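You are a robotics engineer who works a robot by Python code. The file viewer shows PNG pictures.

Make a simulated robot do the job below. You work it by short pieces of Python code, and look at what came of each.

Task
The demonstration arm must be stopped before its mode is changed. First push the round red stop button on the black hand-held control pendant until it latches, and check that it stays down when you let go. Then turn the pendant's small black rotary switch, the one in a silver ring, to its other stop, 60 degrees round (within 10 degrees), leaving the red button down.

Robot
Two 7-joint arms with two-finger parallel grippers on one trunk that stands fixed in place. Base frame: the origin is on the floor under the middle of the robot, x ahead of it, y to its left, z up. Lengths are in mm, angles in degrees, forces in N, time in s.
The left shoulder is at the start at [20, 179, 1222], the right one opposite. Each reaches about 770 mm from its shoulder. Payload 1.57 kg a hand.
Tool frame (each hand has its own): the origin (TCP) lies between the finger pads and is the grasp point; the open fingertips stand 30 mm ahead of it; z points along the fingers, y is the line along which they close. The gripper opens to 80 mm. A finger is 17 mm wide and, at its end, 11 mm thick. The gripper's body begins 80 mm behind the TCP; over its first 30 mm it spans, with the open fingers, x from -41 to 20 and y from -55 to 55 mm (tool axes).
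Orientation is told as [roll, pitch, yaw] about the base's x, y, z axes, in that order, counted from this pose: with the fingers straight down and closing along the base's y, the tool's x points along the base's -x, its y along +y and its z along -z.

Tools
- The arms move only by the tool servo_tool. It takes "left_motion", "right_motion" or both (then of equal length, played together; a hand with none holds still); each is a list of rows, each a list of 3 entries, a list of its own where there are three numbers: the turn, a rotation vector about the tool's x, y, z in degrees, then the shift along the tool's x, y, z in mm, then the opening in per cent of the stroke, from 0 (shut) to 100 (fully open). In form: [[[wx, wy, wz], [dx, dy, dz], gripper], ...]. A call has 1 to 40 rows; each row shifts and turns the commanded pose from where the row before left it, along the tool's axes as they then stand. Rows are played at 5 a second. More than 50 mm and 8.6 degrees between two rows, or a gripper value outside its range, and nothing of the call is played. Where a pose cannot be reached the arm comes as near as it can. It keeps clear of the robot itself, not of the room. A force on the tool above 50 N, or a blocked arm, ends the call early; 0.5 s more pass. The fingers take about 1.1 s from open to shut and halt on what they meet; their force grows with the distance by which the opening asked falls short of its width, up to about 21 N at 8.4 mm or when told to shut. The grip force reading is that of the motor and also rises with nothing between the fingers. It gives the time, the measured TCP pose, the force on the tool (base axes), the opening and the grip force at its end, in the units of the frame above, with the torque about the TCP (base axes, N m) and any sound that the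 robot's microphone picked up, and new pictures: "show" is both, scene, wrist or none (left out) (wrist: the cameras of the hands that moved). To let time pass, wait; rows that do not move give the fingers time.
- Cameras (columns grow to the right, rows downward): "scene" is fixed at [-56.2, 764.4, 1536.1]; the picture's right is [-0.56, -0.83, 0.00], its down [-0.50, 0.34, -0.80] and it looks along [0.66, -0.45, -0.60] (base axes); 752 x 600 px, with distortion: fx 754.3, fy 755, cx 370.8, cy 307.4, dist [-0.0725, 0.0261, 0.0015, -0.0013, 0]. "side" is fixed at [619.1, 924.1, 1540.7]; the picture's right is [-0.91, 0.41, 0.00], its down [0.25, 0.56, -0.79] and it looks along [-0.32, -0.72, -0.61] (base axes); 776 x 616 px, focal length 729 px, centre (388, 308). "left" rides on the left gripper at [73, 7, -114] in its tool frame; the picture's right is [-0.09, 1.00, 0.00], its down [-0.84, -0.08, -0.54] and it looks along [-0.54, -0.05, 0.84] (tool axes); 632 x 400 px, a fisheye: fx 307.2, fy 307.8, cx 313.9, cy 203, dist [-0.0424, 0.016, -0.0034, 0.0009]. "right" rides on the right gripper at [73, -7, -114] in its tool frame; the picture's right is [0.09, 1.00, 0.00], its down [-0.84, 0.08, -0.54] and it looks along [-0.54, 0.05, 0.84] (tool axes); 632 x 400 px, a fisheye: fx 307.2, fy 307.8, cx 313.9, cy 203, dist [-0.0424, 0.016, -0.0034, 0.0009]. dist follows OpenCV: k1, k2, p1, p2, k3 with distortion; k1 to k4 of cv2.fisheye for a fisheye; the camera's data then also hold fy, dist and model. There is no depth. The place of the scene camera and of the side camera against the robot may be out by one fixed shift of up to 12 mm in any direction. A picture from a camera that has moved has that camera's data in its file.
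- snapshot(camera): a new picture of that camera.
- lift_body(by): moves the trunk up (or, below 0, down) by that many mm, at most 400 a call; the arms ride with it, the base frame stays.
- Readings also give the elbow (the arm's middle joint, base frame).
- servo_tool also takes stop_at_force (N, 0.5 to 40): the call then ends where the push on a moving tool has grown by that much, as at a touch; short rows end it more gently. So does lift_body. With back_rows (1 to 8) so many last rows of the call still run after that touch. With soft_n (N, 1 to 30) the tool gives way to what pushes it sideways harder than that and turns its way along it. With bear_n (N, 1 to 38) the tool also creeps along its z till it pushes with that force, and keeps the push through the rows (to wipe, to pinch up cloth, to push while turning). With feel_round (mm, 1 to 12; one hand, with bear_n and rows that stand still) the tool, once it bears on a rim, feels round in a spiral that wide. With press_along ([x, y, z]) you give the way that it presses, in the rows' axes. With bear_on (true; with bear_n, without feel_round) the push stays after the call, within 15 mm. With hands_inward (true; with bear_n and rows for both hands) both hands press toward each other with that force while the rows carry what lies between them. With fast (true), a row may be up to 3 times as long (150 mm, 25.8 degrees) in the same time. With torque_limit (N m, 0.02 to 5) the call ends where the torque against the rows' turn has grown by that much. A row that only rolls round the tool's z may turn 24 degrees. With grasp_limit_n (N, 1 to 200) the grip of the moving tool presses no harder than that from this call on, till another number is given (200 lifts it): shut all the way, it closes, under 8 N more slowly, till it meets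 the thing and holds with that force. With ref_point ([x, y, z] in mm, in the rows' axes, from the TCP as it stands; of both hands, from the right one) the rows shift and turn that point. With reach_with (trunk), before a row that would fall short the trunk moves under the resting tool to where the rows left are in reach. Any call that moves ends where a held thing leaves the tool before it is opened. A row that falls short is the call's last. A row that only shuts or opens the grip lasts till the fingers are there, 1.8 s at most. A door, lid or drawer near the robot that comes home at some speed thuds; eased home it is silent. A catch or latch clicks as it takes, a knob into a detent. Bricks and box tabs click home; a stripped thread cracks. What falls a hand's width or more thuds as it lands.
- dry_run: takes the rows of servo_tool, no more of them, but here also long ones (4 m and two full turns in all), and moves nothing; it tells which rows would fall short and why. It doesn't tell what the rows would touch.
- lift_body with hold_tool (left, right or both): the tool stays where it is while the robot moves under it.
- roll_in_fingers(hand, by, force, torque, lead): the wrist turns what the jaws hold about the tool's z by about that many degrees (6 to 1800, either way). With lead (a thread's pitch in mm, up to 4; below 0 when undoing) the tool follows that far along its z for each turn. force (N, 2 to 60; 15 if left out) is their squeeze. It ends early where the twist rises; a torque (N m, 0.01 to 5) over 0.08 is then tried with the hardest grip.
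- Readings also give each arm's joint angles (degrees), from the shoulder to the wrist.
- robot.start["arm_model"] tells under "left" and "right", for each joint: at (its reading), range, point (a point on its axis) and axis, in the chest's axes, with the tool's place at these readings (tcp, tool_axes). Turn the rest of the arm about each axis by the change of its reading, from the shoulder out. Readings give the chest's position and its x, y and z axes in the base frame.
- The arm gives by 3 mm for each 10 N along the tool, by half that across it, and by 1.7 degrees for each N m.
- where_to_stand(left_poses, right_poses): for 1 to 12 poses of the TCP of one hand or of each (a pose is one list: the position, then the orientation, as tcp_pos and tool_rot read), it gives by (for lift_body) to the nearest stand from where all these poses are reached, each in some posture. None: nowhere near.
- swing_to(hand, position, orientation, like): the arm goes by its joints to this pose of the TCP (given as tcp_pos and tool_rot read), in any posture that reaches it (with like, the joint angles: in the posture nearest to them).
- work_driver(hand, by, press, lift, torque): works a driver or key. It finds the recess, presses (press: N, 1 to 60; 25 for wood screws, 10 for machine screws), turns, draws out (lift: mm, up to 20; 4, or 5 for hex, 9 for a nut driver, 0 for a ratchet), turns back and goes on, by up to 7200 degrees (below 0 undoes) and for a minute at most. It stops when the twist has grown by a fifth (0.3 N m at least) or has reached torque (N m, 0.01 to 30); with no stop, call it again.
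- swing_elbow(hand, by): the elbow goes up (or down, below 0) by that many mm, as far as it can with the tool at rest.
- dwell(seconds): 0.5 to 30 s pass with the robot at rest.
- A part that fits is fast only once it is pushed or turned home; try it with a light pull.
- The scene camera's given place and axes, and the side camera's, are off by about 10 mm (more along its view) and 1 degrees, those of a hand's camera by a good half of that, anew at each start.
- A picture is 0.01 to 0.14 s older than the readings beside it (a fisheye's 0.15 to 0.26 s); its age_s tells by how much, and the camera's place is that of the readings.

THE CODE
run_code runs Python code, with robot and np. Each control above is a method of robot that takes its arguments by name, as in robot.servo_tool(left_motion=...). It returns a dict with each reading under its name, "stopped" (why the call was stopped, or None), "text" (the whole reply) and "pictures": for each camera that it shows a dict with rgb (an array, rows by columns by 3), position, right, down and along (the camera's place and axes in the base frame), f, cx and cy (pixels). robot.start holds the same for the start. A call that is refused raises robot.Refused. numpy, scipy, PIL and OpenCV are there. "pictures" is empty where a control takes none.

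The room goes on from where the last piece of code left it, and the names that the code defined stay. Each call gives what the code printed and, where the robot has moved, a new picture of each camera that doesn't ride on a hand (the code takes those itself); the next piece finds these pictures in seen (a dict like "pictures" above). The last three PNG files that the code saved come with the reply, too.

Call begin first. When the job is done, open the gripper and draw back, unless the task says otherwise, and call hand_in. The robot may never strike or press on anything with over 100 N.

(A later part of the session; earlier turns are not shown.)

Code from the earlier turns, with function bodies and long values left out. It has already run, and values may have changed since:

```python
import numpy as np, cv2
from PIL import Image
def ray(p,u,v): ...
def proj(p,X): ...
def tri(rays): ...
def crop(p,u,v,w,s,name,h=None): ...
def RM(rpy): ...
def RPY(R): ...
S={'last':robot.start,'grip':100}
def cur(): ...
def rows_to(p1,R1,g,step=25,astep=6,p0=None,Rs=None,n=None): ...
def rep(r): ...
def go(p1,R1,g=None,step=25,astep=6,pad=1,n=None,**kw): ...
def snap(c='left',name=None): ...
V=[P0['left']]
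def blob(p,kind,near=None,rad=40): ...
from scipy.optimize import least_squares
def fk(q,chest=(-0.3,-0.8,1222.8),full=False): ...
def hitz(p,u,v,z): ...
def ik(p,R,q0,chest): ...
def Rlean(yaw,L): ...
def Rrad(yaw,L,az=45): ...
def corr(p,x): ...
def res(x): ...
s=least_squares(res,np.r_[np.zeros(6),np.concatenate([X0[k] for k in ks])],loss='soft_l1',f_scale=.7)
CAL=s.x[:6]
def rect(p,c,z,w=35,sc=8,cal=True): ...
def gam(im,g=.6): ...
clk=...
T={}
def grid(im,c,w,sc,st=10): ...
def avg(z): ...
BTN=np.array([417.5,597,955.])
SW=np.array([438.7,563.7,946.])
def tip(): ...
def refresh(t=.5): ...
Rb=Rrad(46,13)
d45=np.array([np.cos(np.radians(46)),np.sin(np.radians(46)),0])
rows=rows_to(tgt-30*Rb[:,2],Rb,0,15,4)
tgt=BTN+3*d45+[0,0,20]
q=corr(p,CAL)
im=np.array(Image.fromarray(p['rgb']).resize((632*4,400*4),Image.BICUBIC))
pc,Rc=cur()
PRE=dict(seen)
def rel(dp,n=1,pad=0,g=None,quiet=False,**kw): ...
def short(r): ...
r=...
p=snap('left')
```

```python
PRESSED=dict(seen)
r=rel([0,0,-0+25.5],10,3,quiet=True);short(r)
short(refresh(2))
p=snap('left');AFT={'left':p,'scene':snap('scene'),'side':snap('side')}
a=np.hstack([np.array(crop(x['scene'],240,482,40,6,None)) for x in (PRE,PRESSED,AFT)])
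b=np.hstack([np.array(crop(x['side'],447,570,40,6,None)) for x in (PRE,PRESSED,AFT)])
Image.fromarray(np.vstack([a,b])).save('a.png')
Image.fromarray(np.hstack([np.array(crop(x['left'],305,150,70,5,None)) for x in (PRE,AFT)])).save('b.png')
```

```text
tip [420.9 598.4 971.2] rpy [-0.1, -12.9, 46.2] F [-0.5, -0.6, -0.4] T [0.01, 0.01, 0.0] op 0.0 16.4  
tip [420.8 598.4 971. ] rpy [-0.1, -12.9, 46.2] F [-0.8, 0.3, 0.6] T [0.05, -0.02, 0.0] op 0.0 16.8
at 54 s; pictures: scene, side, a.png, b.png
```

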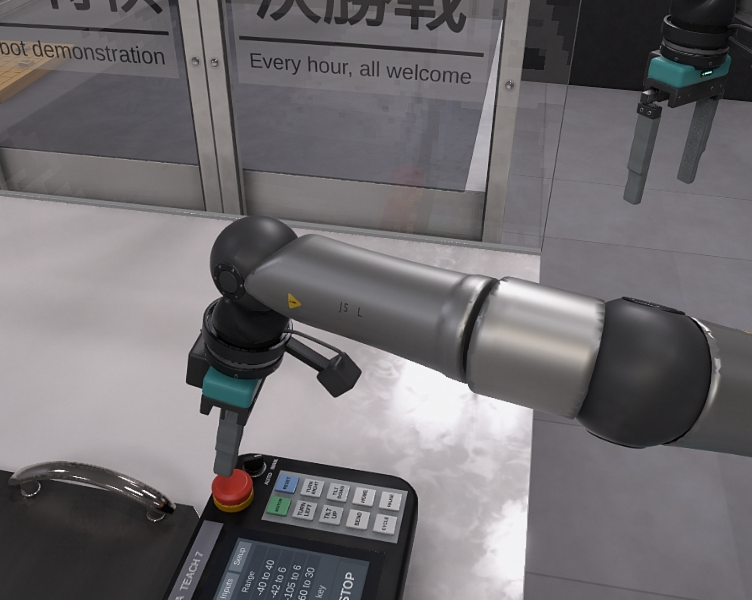

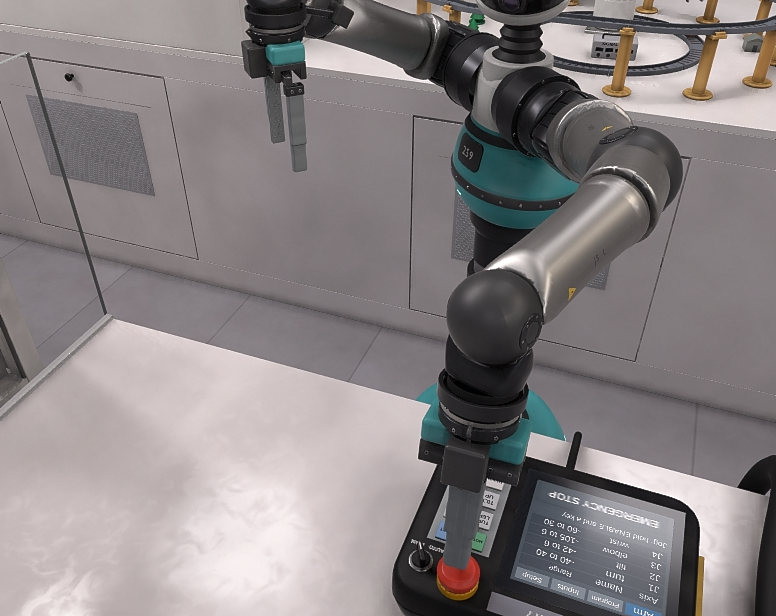

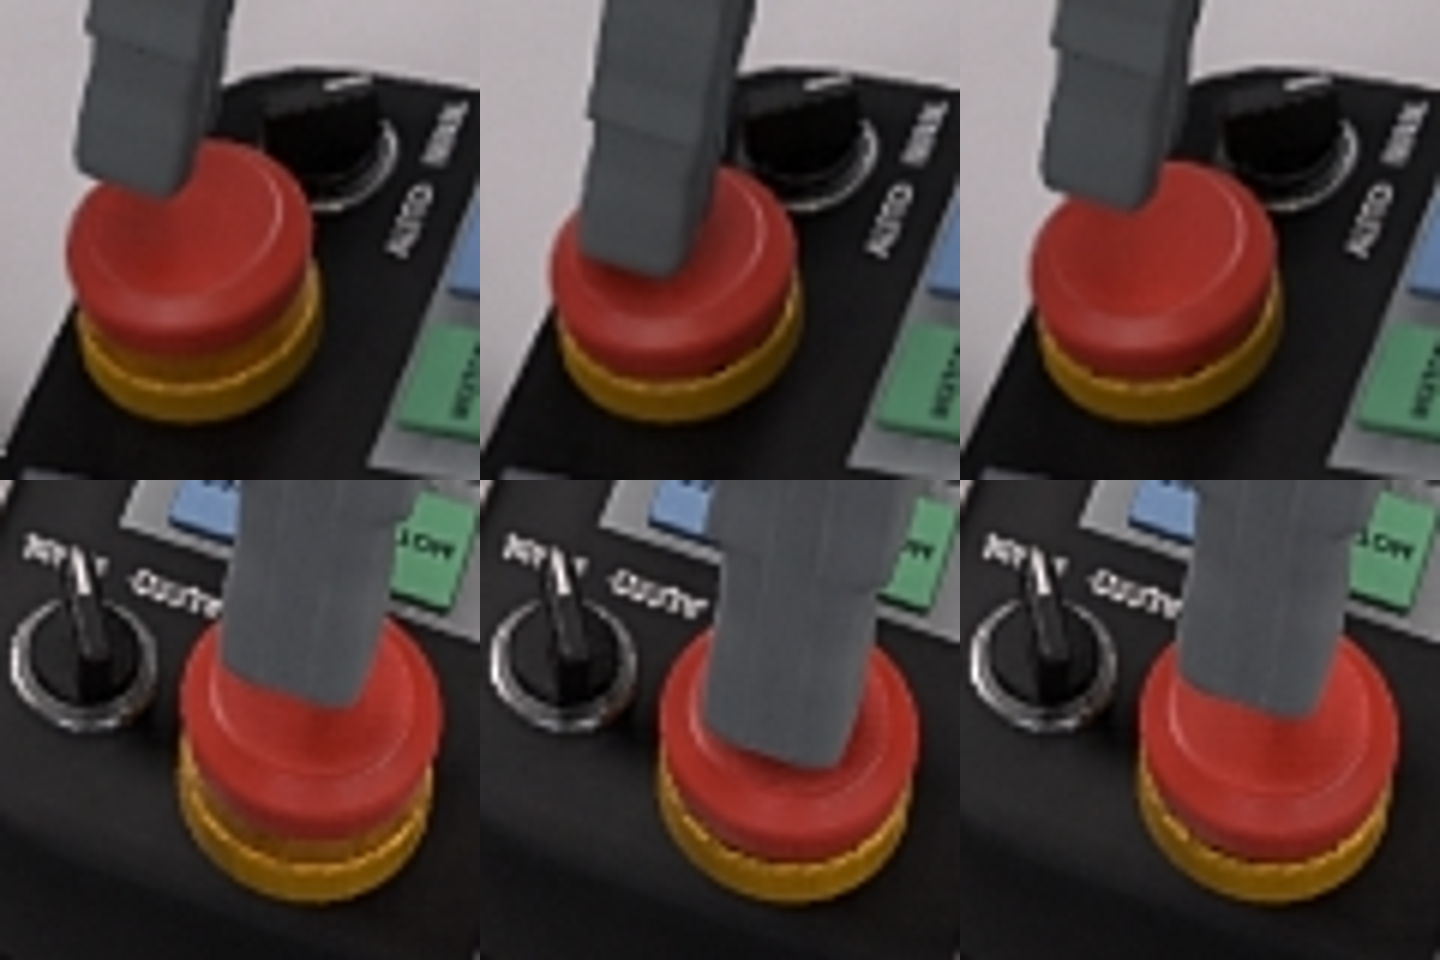

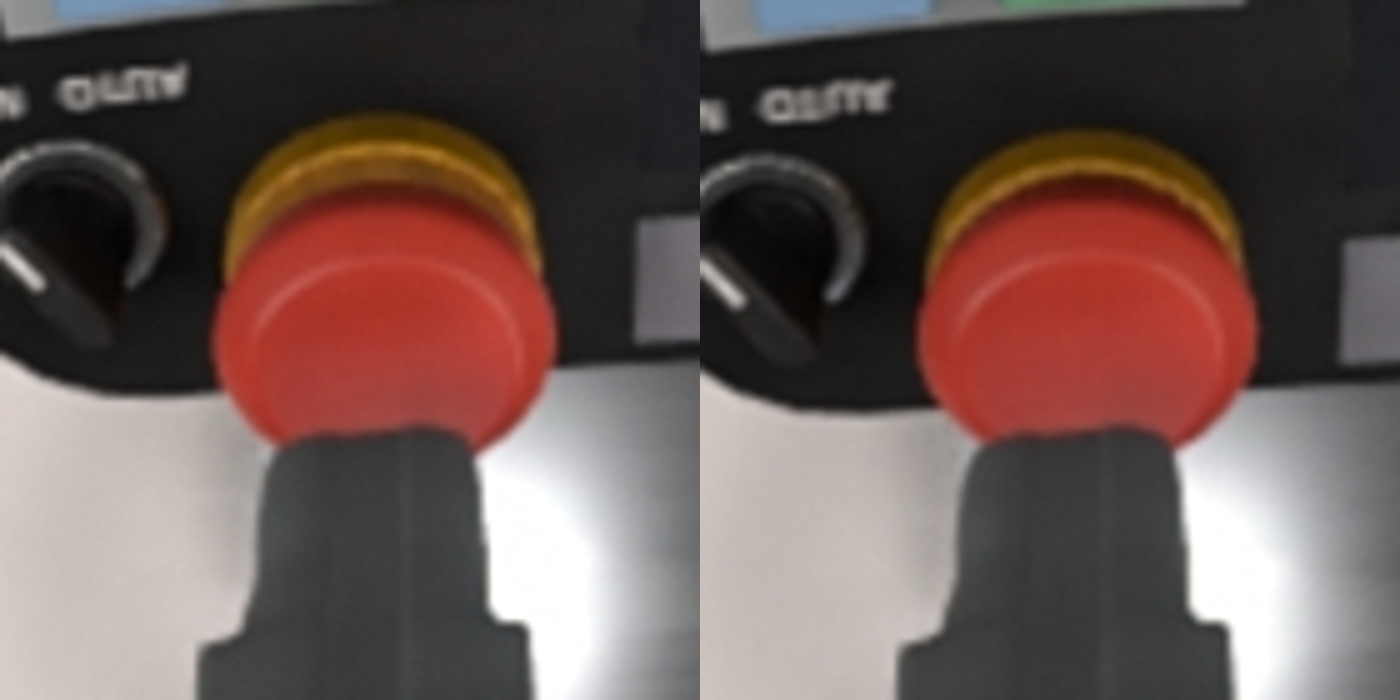

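```python
c=[417.5,597]
ims=[grid(np.mean([rect(p,c,z,25,8) for p in V[5:]],0).astype(np.uint8),c,25,8) for z in (955,957,959,961)]
Image.fromarray(np.hstack(ims)).save('b.png')
r=rel([0,0,15],2,1,quiet=True);short(r)
L=12
Rs=Rlean(75,L)
tgt=np.array([SW[0],SW[1],975.])
rows=rows_to(tgt-30*Rs[:,2],Rs,15,8,5)
down=[[[0,0,0],list(map(float,Rs.T@[0,0,-36])),15]]
turn=[[list(map(float,Rs.T@[0,0,-6.])),[0,0,0],15]]*11
print(robot.dry_run(left_motion=rows+down+turn,ref_point=[0,0,30])['text'])
r=go(tgt-30*Rs[:,2],Rs,15,8,5,pad=4);short(refresh())
def overlay(p,name,extra=[],box=(250,110,380,230),sc=7):
    q=corr(p,CAL);pc,Rc=cur();o=S['last']['left_opening']/2
    im=gam(np.array(Image.fromarray(p['rgb']).crop(box).resize(((box[2]-box[0])*sc,(box[3]-box[1])*sc),Image.BICUBIC)),.65)
    for X,col in [(tip(),(0,255,0))]+[(pc+Rc@[a,b,30],(0,255,255)) for a in(-8.5,8.5) for b in(-o-11,-o,o,o+11)]+[(X,(255,0,255)) for X in extra]:
        u,v=(proj(q,X)[0]+.5-box[:2])*sc;cv2.circle(im,(int(u),int(v)),3,col,-1)
    Image.fromarray(im).save(name)
p=snap('left');overlay(p,'a.png',[T['A'],T['B'],T['C']])
```

```text
tip [421.  597.9 987.5] rpy [-0.1, -12.9, 46.1] F [-0.5, 0.9, 0.0] T [-0.03, -0.01, 0.03] op 0.0 16.4  
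every row is in reach
stopped None; clock 56.7; left_tcp_pos [438.1, 558.4, 1001.5]; left_tool_rot [0.1, -12.0, 75.0]; left_contact_force [0.5, -0.5, 0.5]; left_ft_torque [0.03, -0.02, 0.02]; left_opening 12.0; left_grasp_force 0.1; left_joint angles [-50.3, 128.0, 23.5, 47.9, 119.3, -76.8, 56.3]; left_elbow [181.4, 400.8, 1220.7]; 
["left joints allow a turn about the tool's z of: [230.0, -120.0]"]
tip [439.6 564.5 972.3] rpy [0.1, -12.0, 74.9] F [-1.1, 0.2, -0.1] T [0.01, -0.03, -0.02] op 12.0 0.1
at 57 s; pictures: scene, side, b.png, a.png
```

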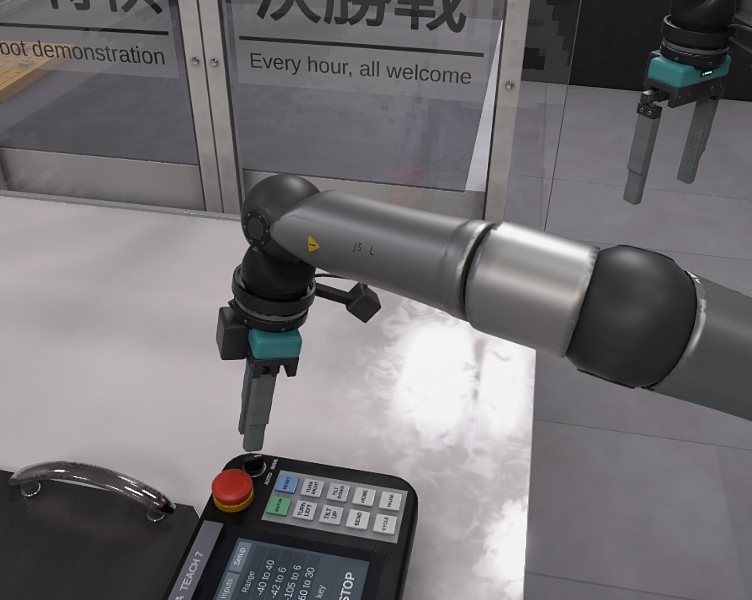

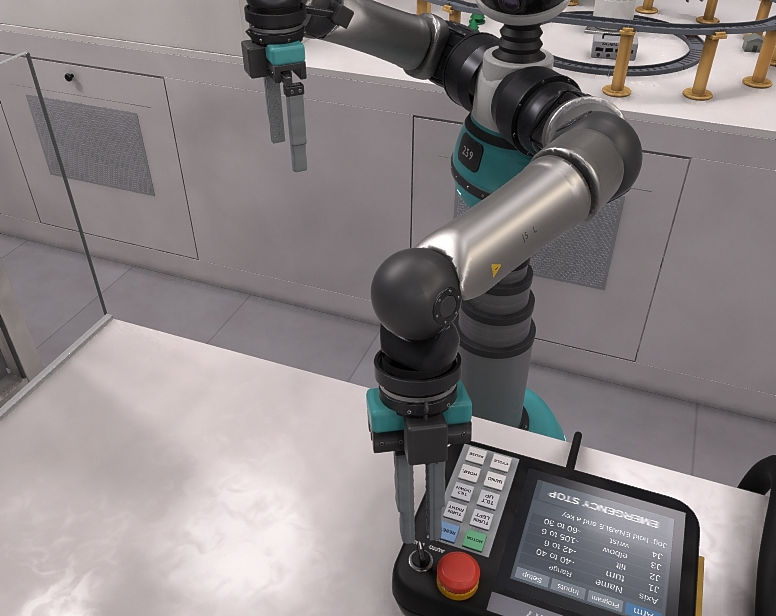

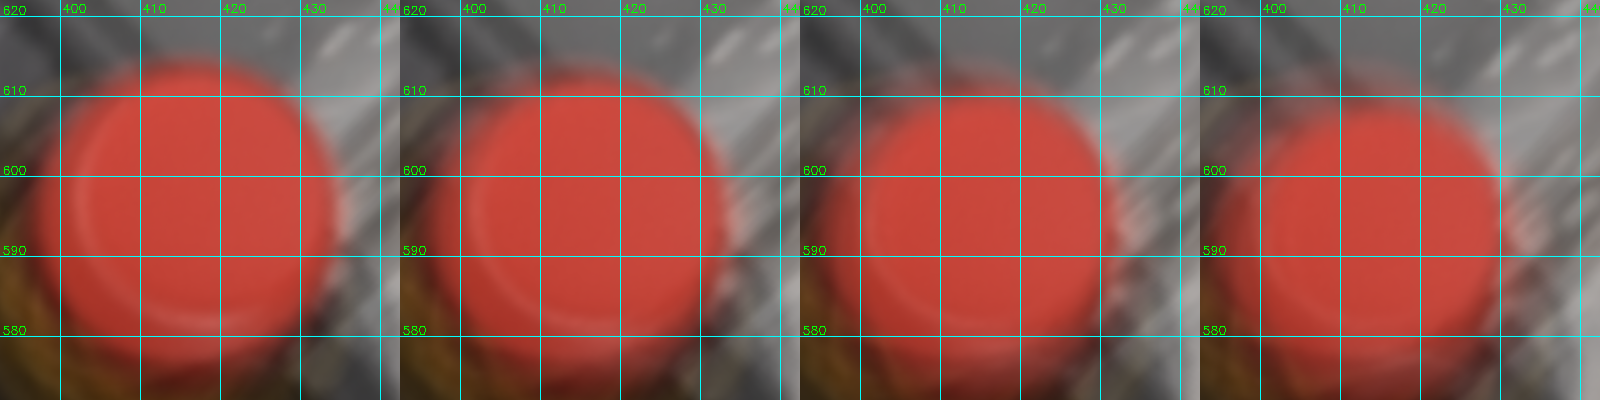

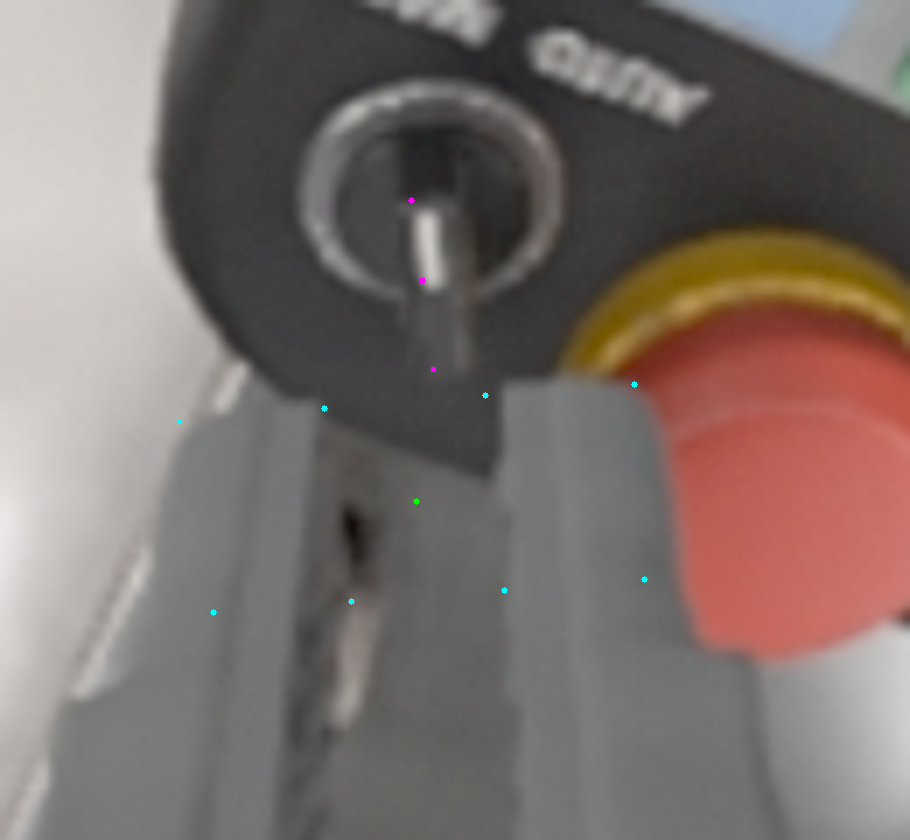

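```python
Vn=p; pcn,Rcn=cur()
im=gam(np.array(Image.fromarray(V[5]['rgb']).crop((200,145,430,225)).resize((230*6,80*6),Image.BICUBIC)))
q=corr(Vn,CAL)
for a in (-8.5,8.5):
    for b in(-40.7,40.7):
        u,v=(proj(q,pcn+Rcn@[a,b,30])[0]+.5-[200,145])*6;cv2.circle(im,(int(u),int(v)),3,(0,255,255),-1)
Image.fromarray(im).save('a.png')
def res2(x,zr):
    return np.r_[res(x),(x[8]-zr)*5]
for zr in (949.1,952,954.6):
    s2=least_squares(res2,s.x,args=(zr,),loss='soft_l1',f_scale=.7)
    print(zr,s2.x.round(1).tolist(),np.sqrt(np.mean(s2.fun[:-7]**2)).round(2))
    q2=corr(Vn,s2.x[:6])
    print('  near corners open',[((proj(q2,pcn+Rcn@[8.5,b,30])[0]+.5-[200,145])*6).round() for b in(-40.7,40.7)],'12mm',[((proj(q2,pcn+Rcn@[8.5,b,30])[0]+.5-[250,110])*7).round() for b in(-6.7,6.7)])
    out={}
    for k,l in clk.items():
        rs=[]
        for pp,(x,y) in zip(V[5:],l):
            u,v=proj(corr(pp,CAL),[440,566,930])[0]
            rs.append(ray(corr(pp,s2.x[:6]),(x%400+.5)/8-.5+int(u)-25,(y%400+.5)/8-.5+int(v)-25))
        out[k]=tri(rs)[0].round(1)
    print('  ',out)
    o,d=ray(q2,250+(430+.5)/7-.5,110+(290+.5)/7-.5);print('   B from this view',o+d*(out['B'][2]-o[2])/d[2])
```

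```text
949.1 [3.5, -7.4, -1.1, -0.5, -0.3, -0.1, 417.5, 596.9, 949.1, 382.4, 566.1, 930.6, 401.6, 546.8, 930.8] 0.66
  near corners open [array([198., 176.]), array([1113.,  102.])] 12mm [array([316., 409.]), array([495., 395.])]
   {'A': array([436.3, 554.8, 946.2]), 'B': array([438.2, 562.5, 946.6]), 'C': array([441.1, 572.8, 945.1]), 'ring': array([438.7, 563.6, 930.5])}
   B from this view [437.94818481 563.69817277 946.6       ]
952 [3.4, -5.8, -2.2, -0.4, -0.3, -0.2, 417.1, 596.3, 952.0, 382.3, 565.8, 933.2, 401.4, 546.5, 933.5] 0.69
  near corners open [array([202., 161.]), array([1110.,   88.])] 12mm [array([317., 392.]), array([495., 378.])]
   {'A': array([435.8, 554.5, 948.9]), 'B': array([437.8, 562.2, 949.2]), 'C': array([440.6, 572.4, 947.7]), 'ring': array([438.3, 563.3, 933.1])}
   B from this view [437.85335625 563.29706934 949.2       ]
954.6 [3.3, -4.4, -3.2, -0.4, -0.3, -0.2, 416.6, 595.7, 954.6, 382.1, 565.5, 935.4, 401.2, 546.3, 935.7] 0.75
  near corners open [array([205., 149.]), array([1107.,   76.])] 12mm [array([318., 378.]), array([495., 363.])]
   {'A': array([435.5, 554.3, 951.1]), 'B': array([437.4, 561.9, 951.5]), 'C': array([440.2, 572.1, 950. ]), 'ring': array([437.9, 563. , 935.4])}
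   B from this view [437.75457279 562.90748453 951.5       ]
at 57 s; pictures: a.png
```

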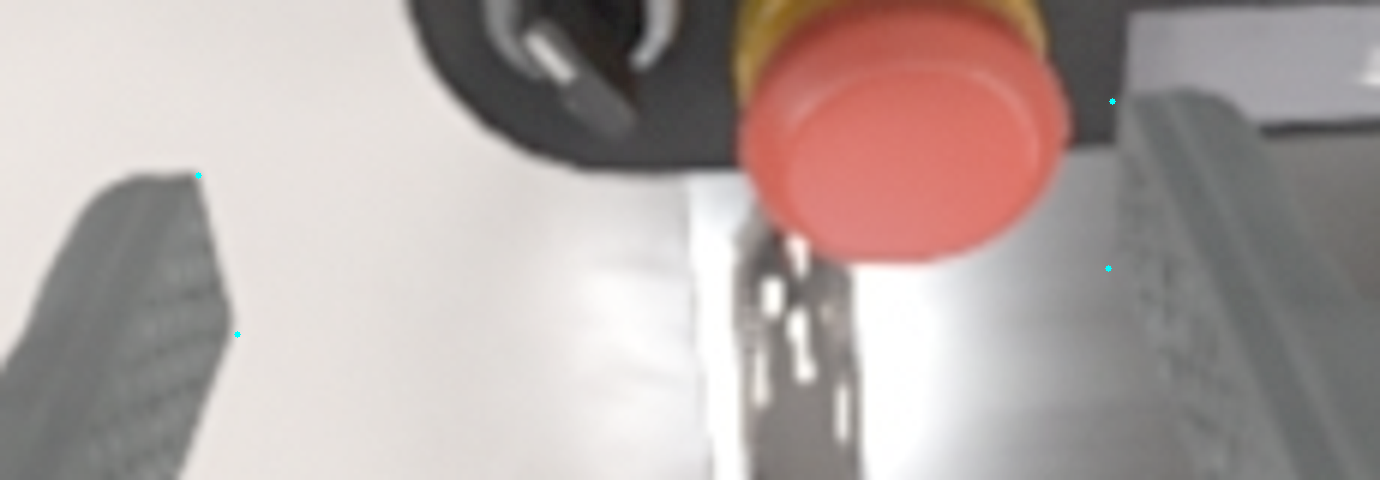

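```python
s2=least_squares(res2,s.x,args=(950.3,),loss='soft_l1',f_scale=.7);CAL=s2.x[:6]
SW=np.array([438.3,563.8,947.5])
t=tip()
r=rel([SW[0]-t[0],SW[1]-t[1],957-t[2]],10,3,quiet=True,stop_at_force=3);short(r)
short(refresh())
p=snap('left');overlay(p,'a.png',[SW])
crop(snap('side'),430,555,40,9,'b.png');crop(snap('scene'),250,465,40,9,'c.png')
```

```text
tip [438.2 565.  957.5] rpy [0.1, -12.0, 74.9] F [0.5, -0.4, 0.5] T [-0.03, -0.01, 0.02] op 12.0 0.2  
tip [438.2 565.  957.6] rpy [0.1, -12.0, 74.9] F [-0.6, 0.4, 0.3] T [-0.01, 0.04, 0.0] op 12.0 0.0
at 61 s; pictures: scene, side, a.png, b.png, c.png
```

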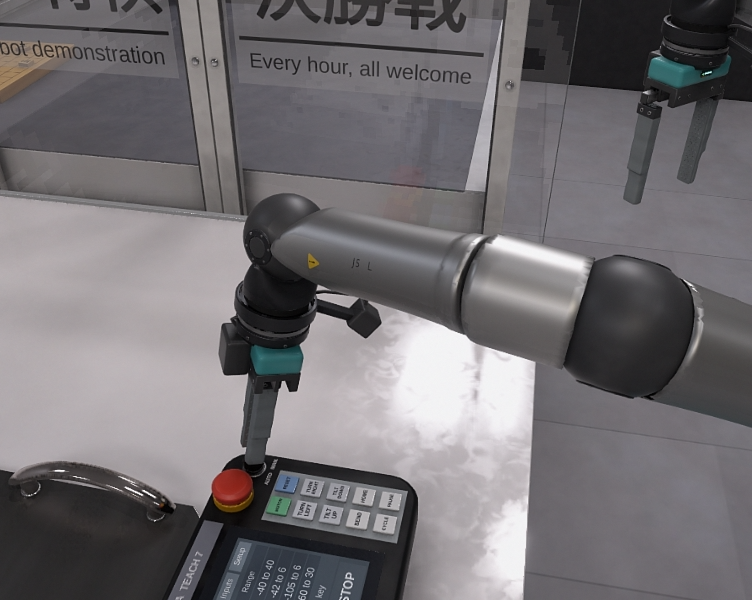

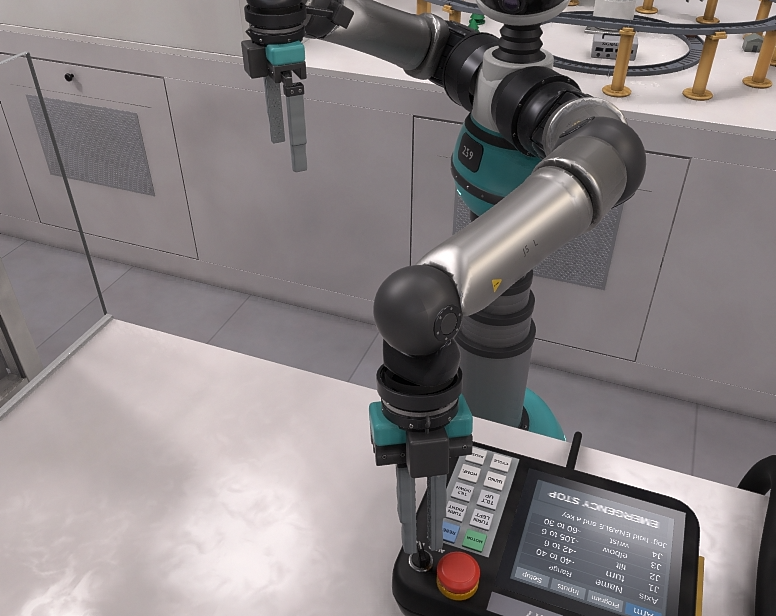

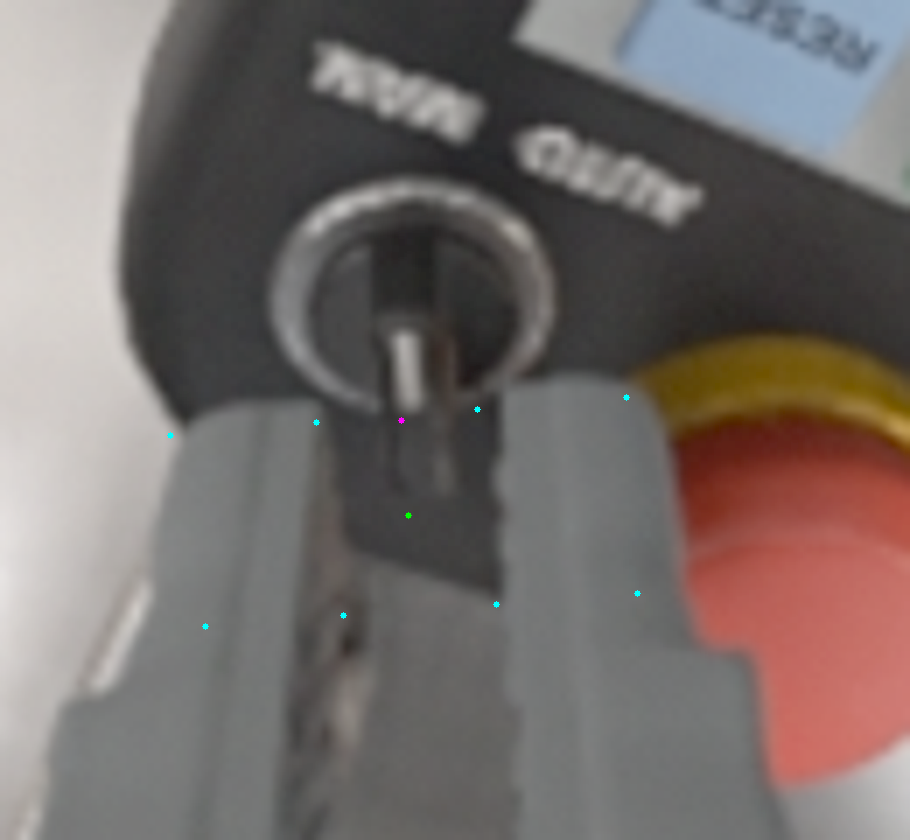

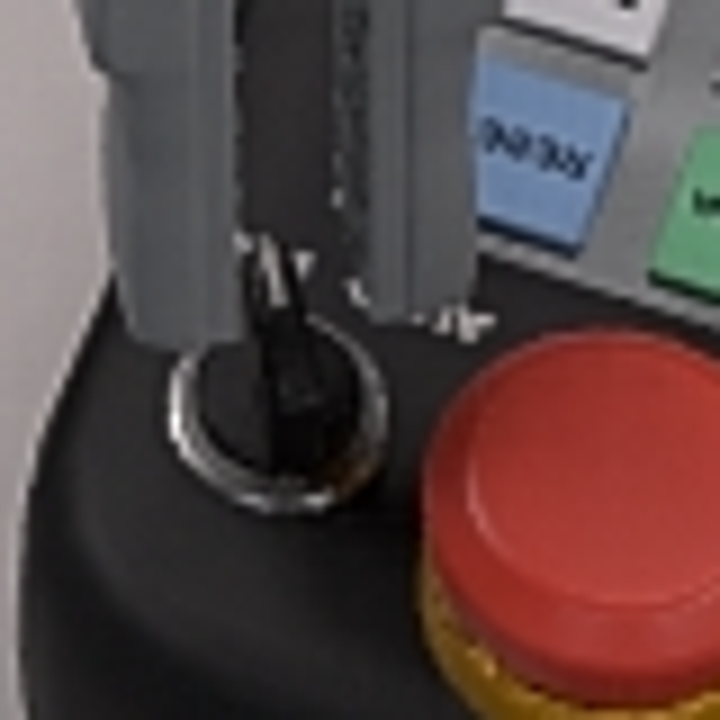

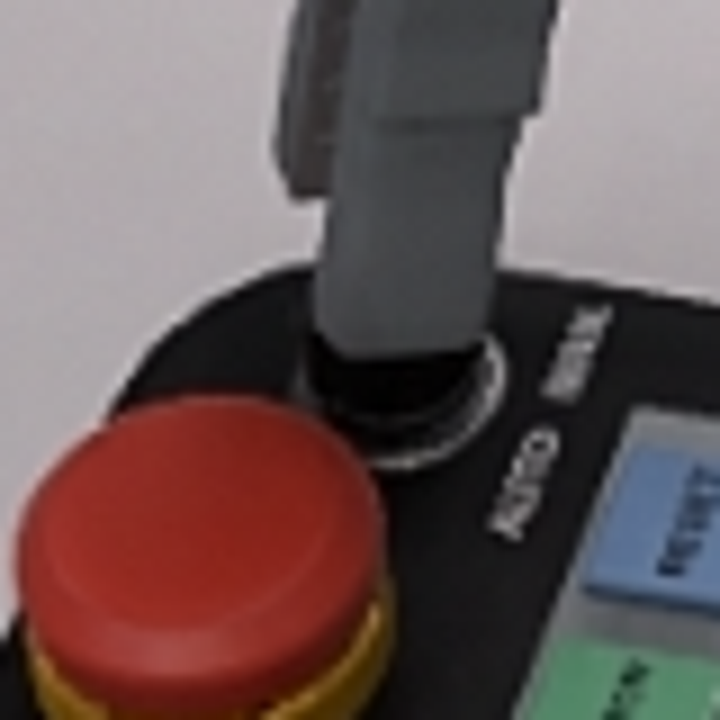

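```python
for pp in (p,): print(cur()[1].T@(pp['position']-cur()[0]), CAL)
r=rel([0,-0.7,-10],10,2,quiet=True,stop_at_force=2.5);short(r)
if not r['stopped']:
    r=rel([0,0,-5],7,2,quiet=True,stop_at_force=2.5);short(r)
short(refresh())
p=snap('left');overlay(p,'a.png',[SW])
crop(snap('side'),430,555,40,9,'b.png');crop(snap('scene'),250,465,40,9,'c.png')
```

```text
[  73.50824998    7.64133115 -114.16513147] [ 3.45559808 -6.71764313 -1.5407443  -0.46872582 -0.32867378 -0.12910262]
tip [436.1 564.7 949.1] rpy [0.1, -12.0, 75.0] F [0.0, 0.2, 0.1] T [0.01, -0.02, -0.02] op 12.0 0.1  
tip [435.8 565.3 942.8] rpy [0.1, -12.0, 74.9] F [-0.2, 0.7, 0.9] T [0.0, 0.02, 0.03] op 12.0 0.0  
tip [435.7 565.5 942.8] rpy [0.1, -12.0, 74.9] F [-0.7, -0.3, 0.6] T [0.0, 0.04, 0.01] op 12.0 0.0
at 66 s; pictures: scene, side, a.png, b.png, c.png
```

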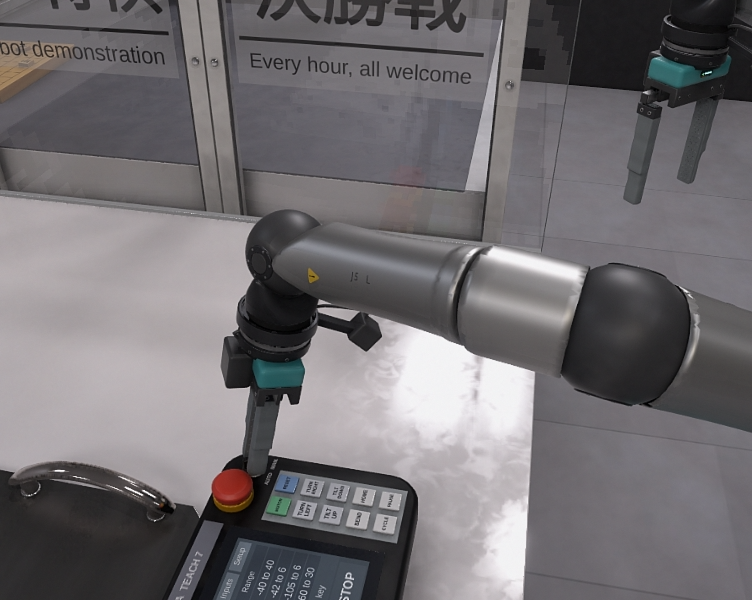

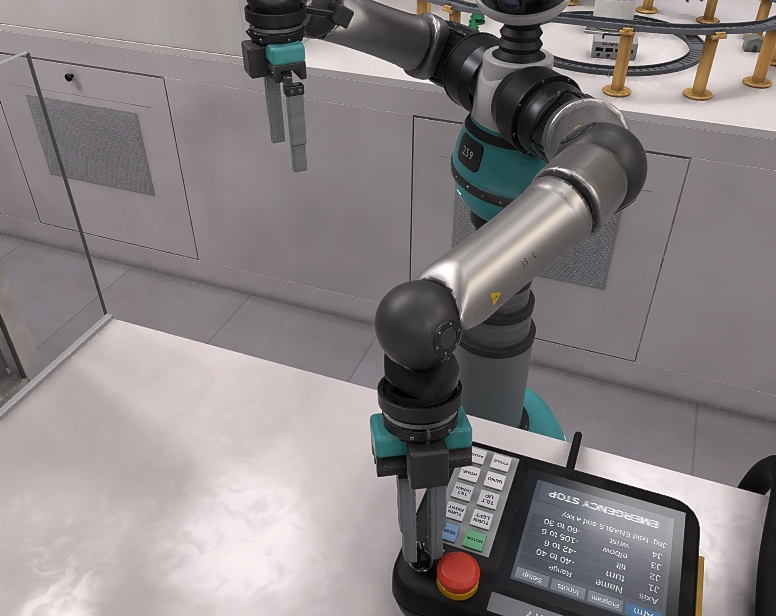

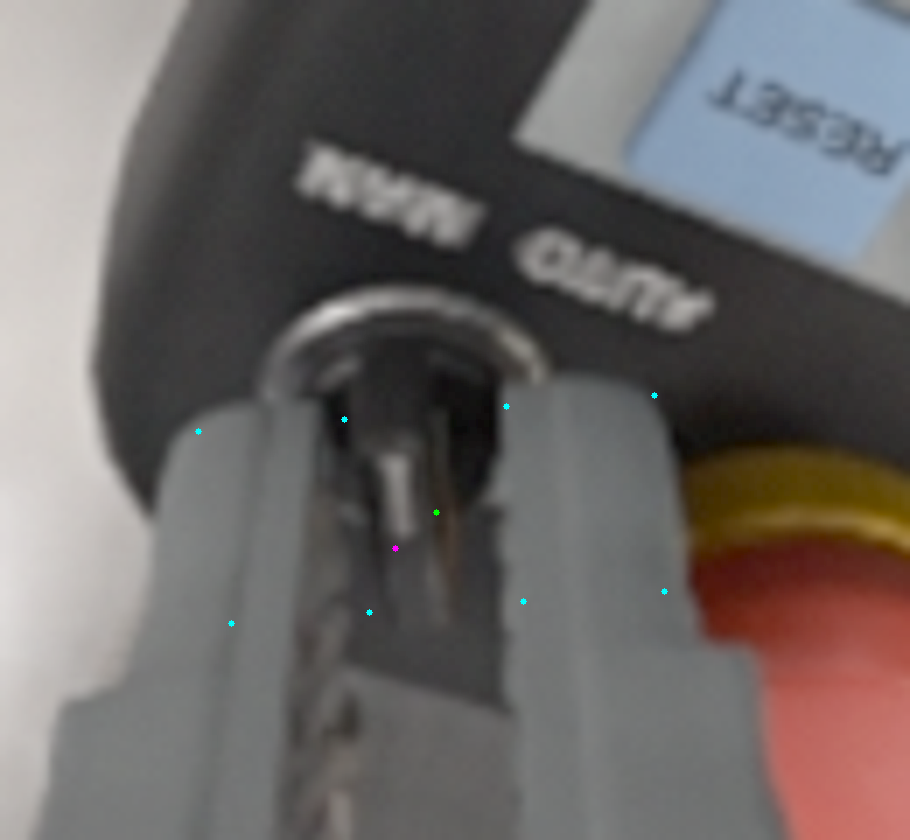

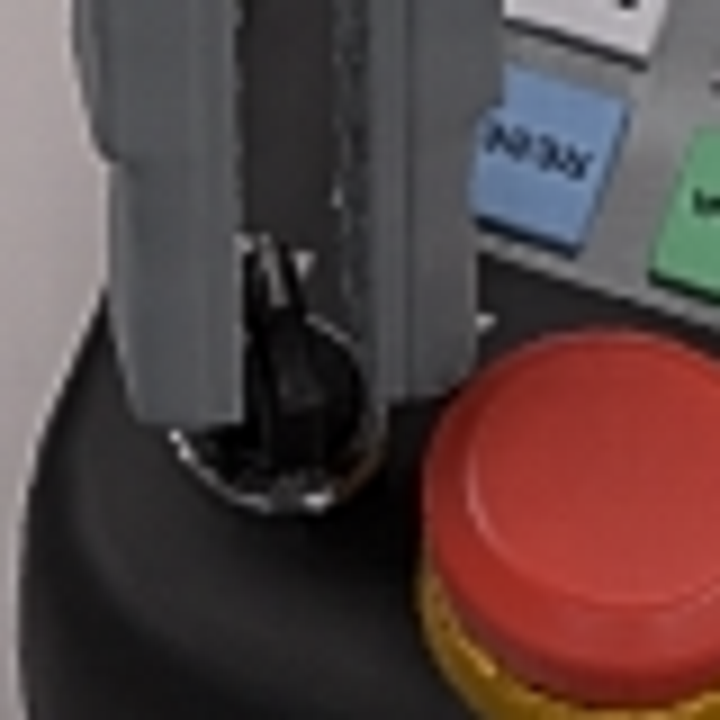

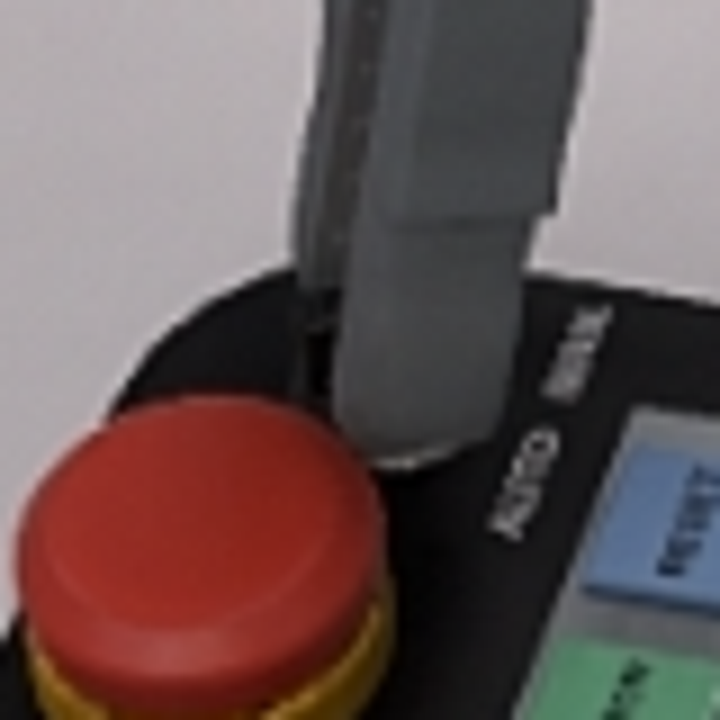

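```python
def camtip(p):
    C=np.stack([p['right'],p['down'],p['along']],1)
    Ct=cur()[1].T@C
    return p['position']+cur()[1]@np.array([-73,-7,144.])
print('tip by camera',camtip(p).round(1))
r=rel([0,0,-7],14,2,quiet=True,stop_at_force=2.5);short(r)
short(refresh())
p=snap('left');print('tip by camera',camtip(p).round(1));overlay(p,'a.png',[SW])
crop(snap('side'),430,555,40,9,'b.png');crop(snap('scene'),250,465,40,9,'c.png')
```

```text
tip by camera [437.2 564.3 943. ]
tip [438.  563.9 939.2] rpy [0.2, -12.0, 74.9] F [0.5, 0.8, 0.9] T [0.0, 0.02, 0.0] op 12.0 0.0 stopped in row 10 (left hand): the force on the tool changed by as much as was asked; the commanded pose now lies on the row's line, as far along as the tool got ["stopped in row 10 (left hand): the force on the tool changed by as much as was asked; the commanded pose now lies on the row's line, as far along as the tool got"]
tip [438.2 563.5 940.7] rpy [0.1, -12.0, 75.0] F [0.6, 0.2, 0.4] T [0.0, 0.0, 0.03] op 12.0 0.1  
tip by camera [440.4 563.8 940.5]
at 69 s; pictures: scene, side, a.png, b.png, c.png
```

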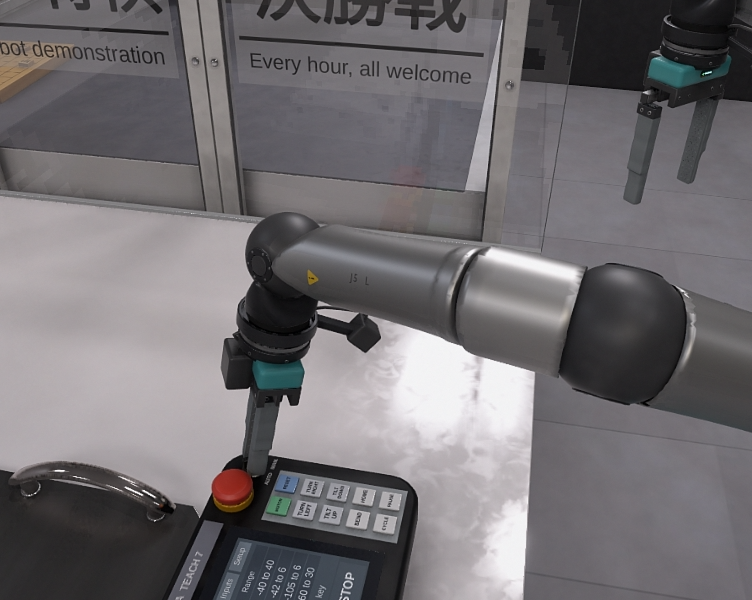

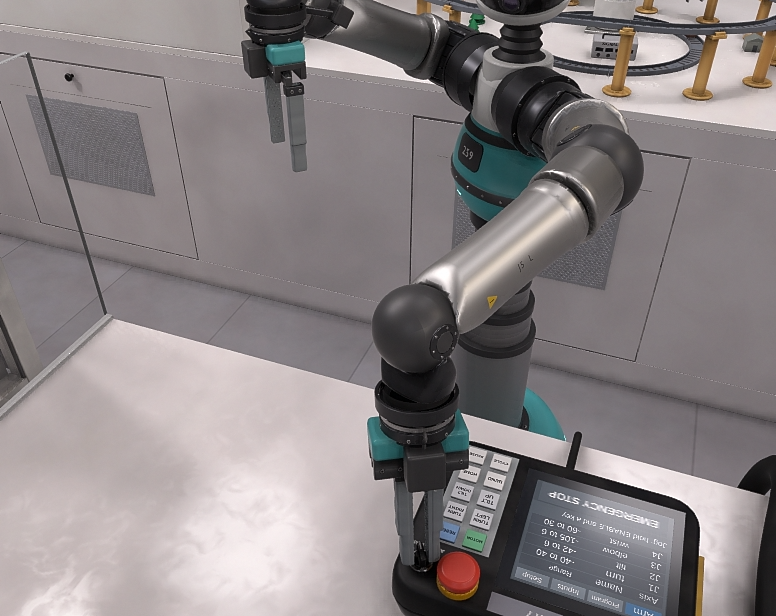

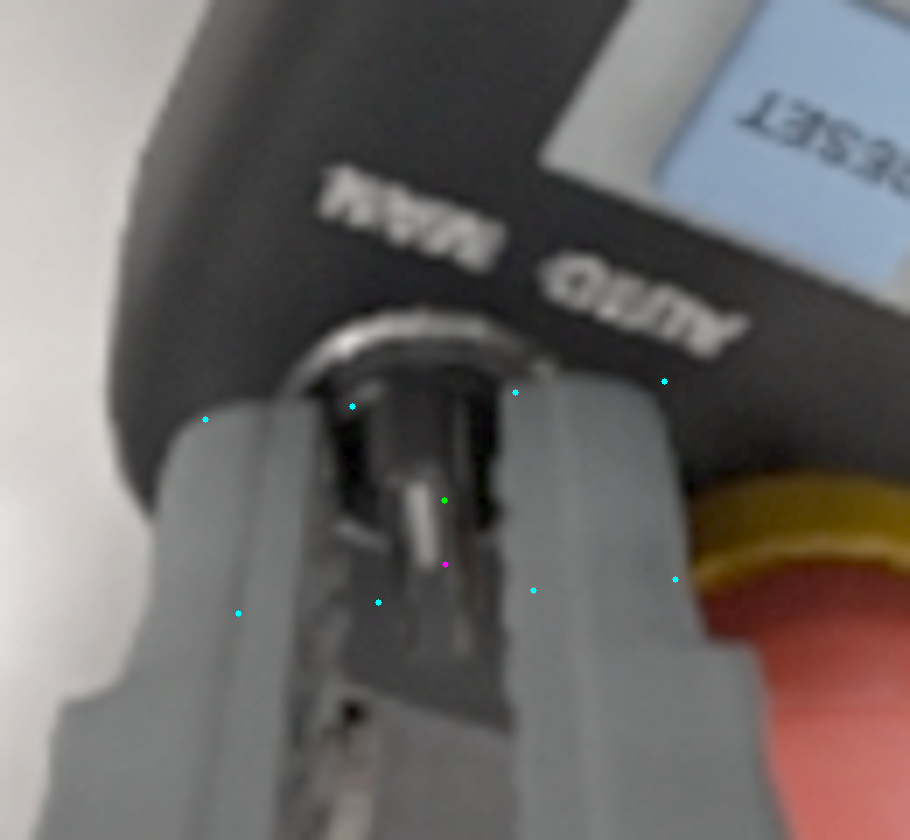

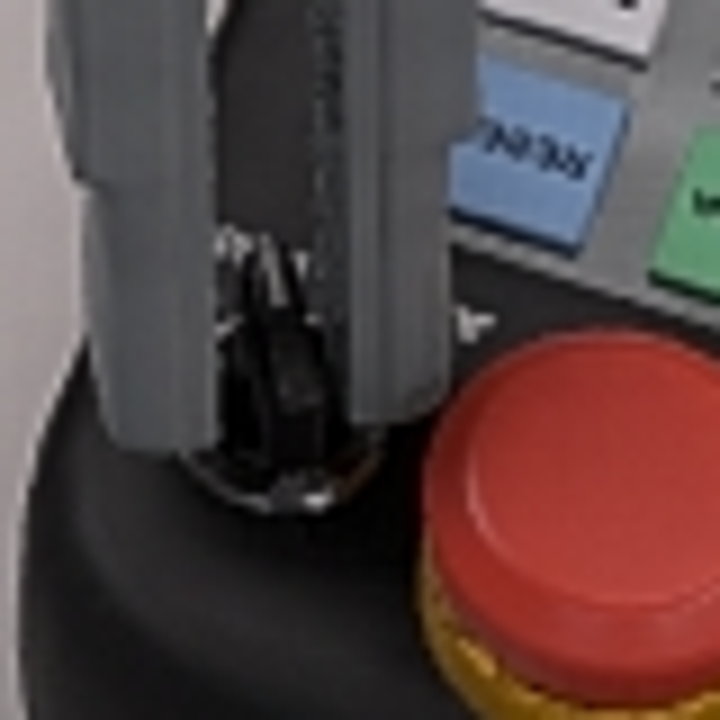

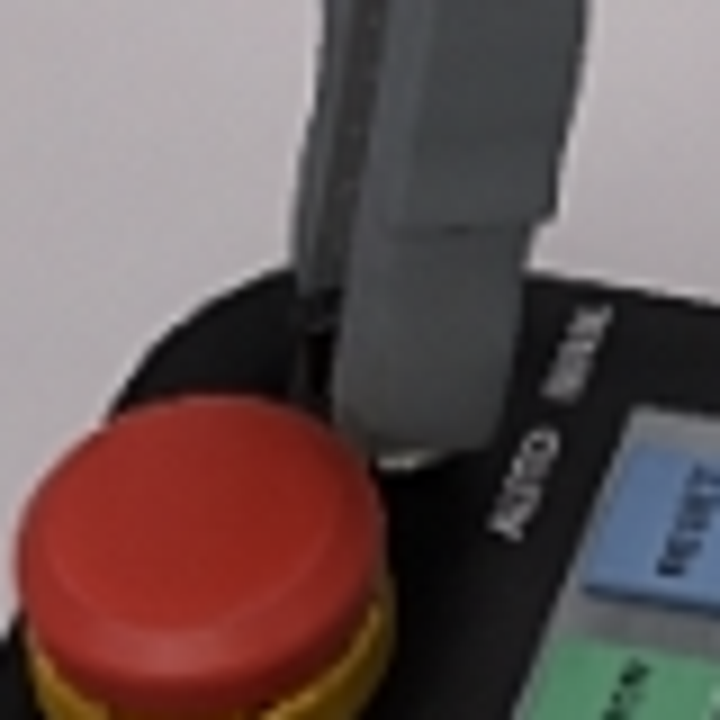

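```python
R=cur()[1]
r=rel(np.array([0,0,1.5])+1.0*R[:,1],2,3,quiet=True);short(r)
r=rel([0,0,0],1,6,g=0,quiet=True);short(r)
short(refresh())
p=snap('left');print('tip by camera',camtip(p).round(1));overlay(p,'a.png',[SW])
crop(snap('side'),430,555,40,9,'b.png')
```

```text
tip [437.3 564.  940.9] rpy [0.1, -12.0, 74.9] F [0.3, 0.2, 0.3] T [0.02, 0.0, 0.0] op 12.0 0.1  
tip [437.1 565.4 941. ] rpy [0.0, -12.0, 74.9] F [2.1, -1.3, -0.2] T [-0.01, -0.06, 0.0] op 5.9 20.9  
tip [437.1 565.4 941. ] rpy [0.0, -12.0, 74.9] F [2.3, -0.6, 0.5] T [-0.02, -0.04, -0.03] op 5.9 20.8  
tip by camera [438.1 563.8 941. ]
at 72 s; pictures: scene, side, a.png, b.png
```

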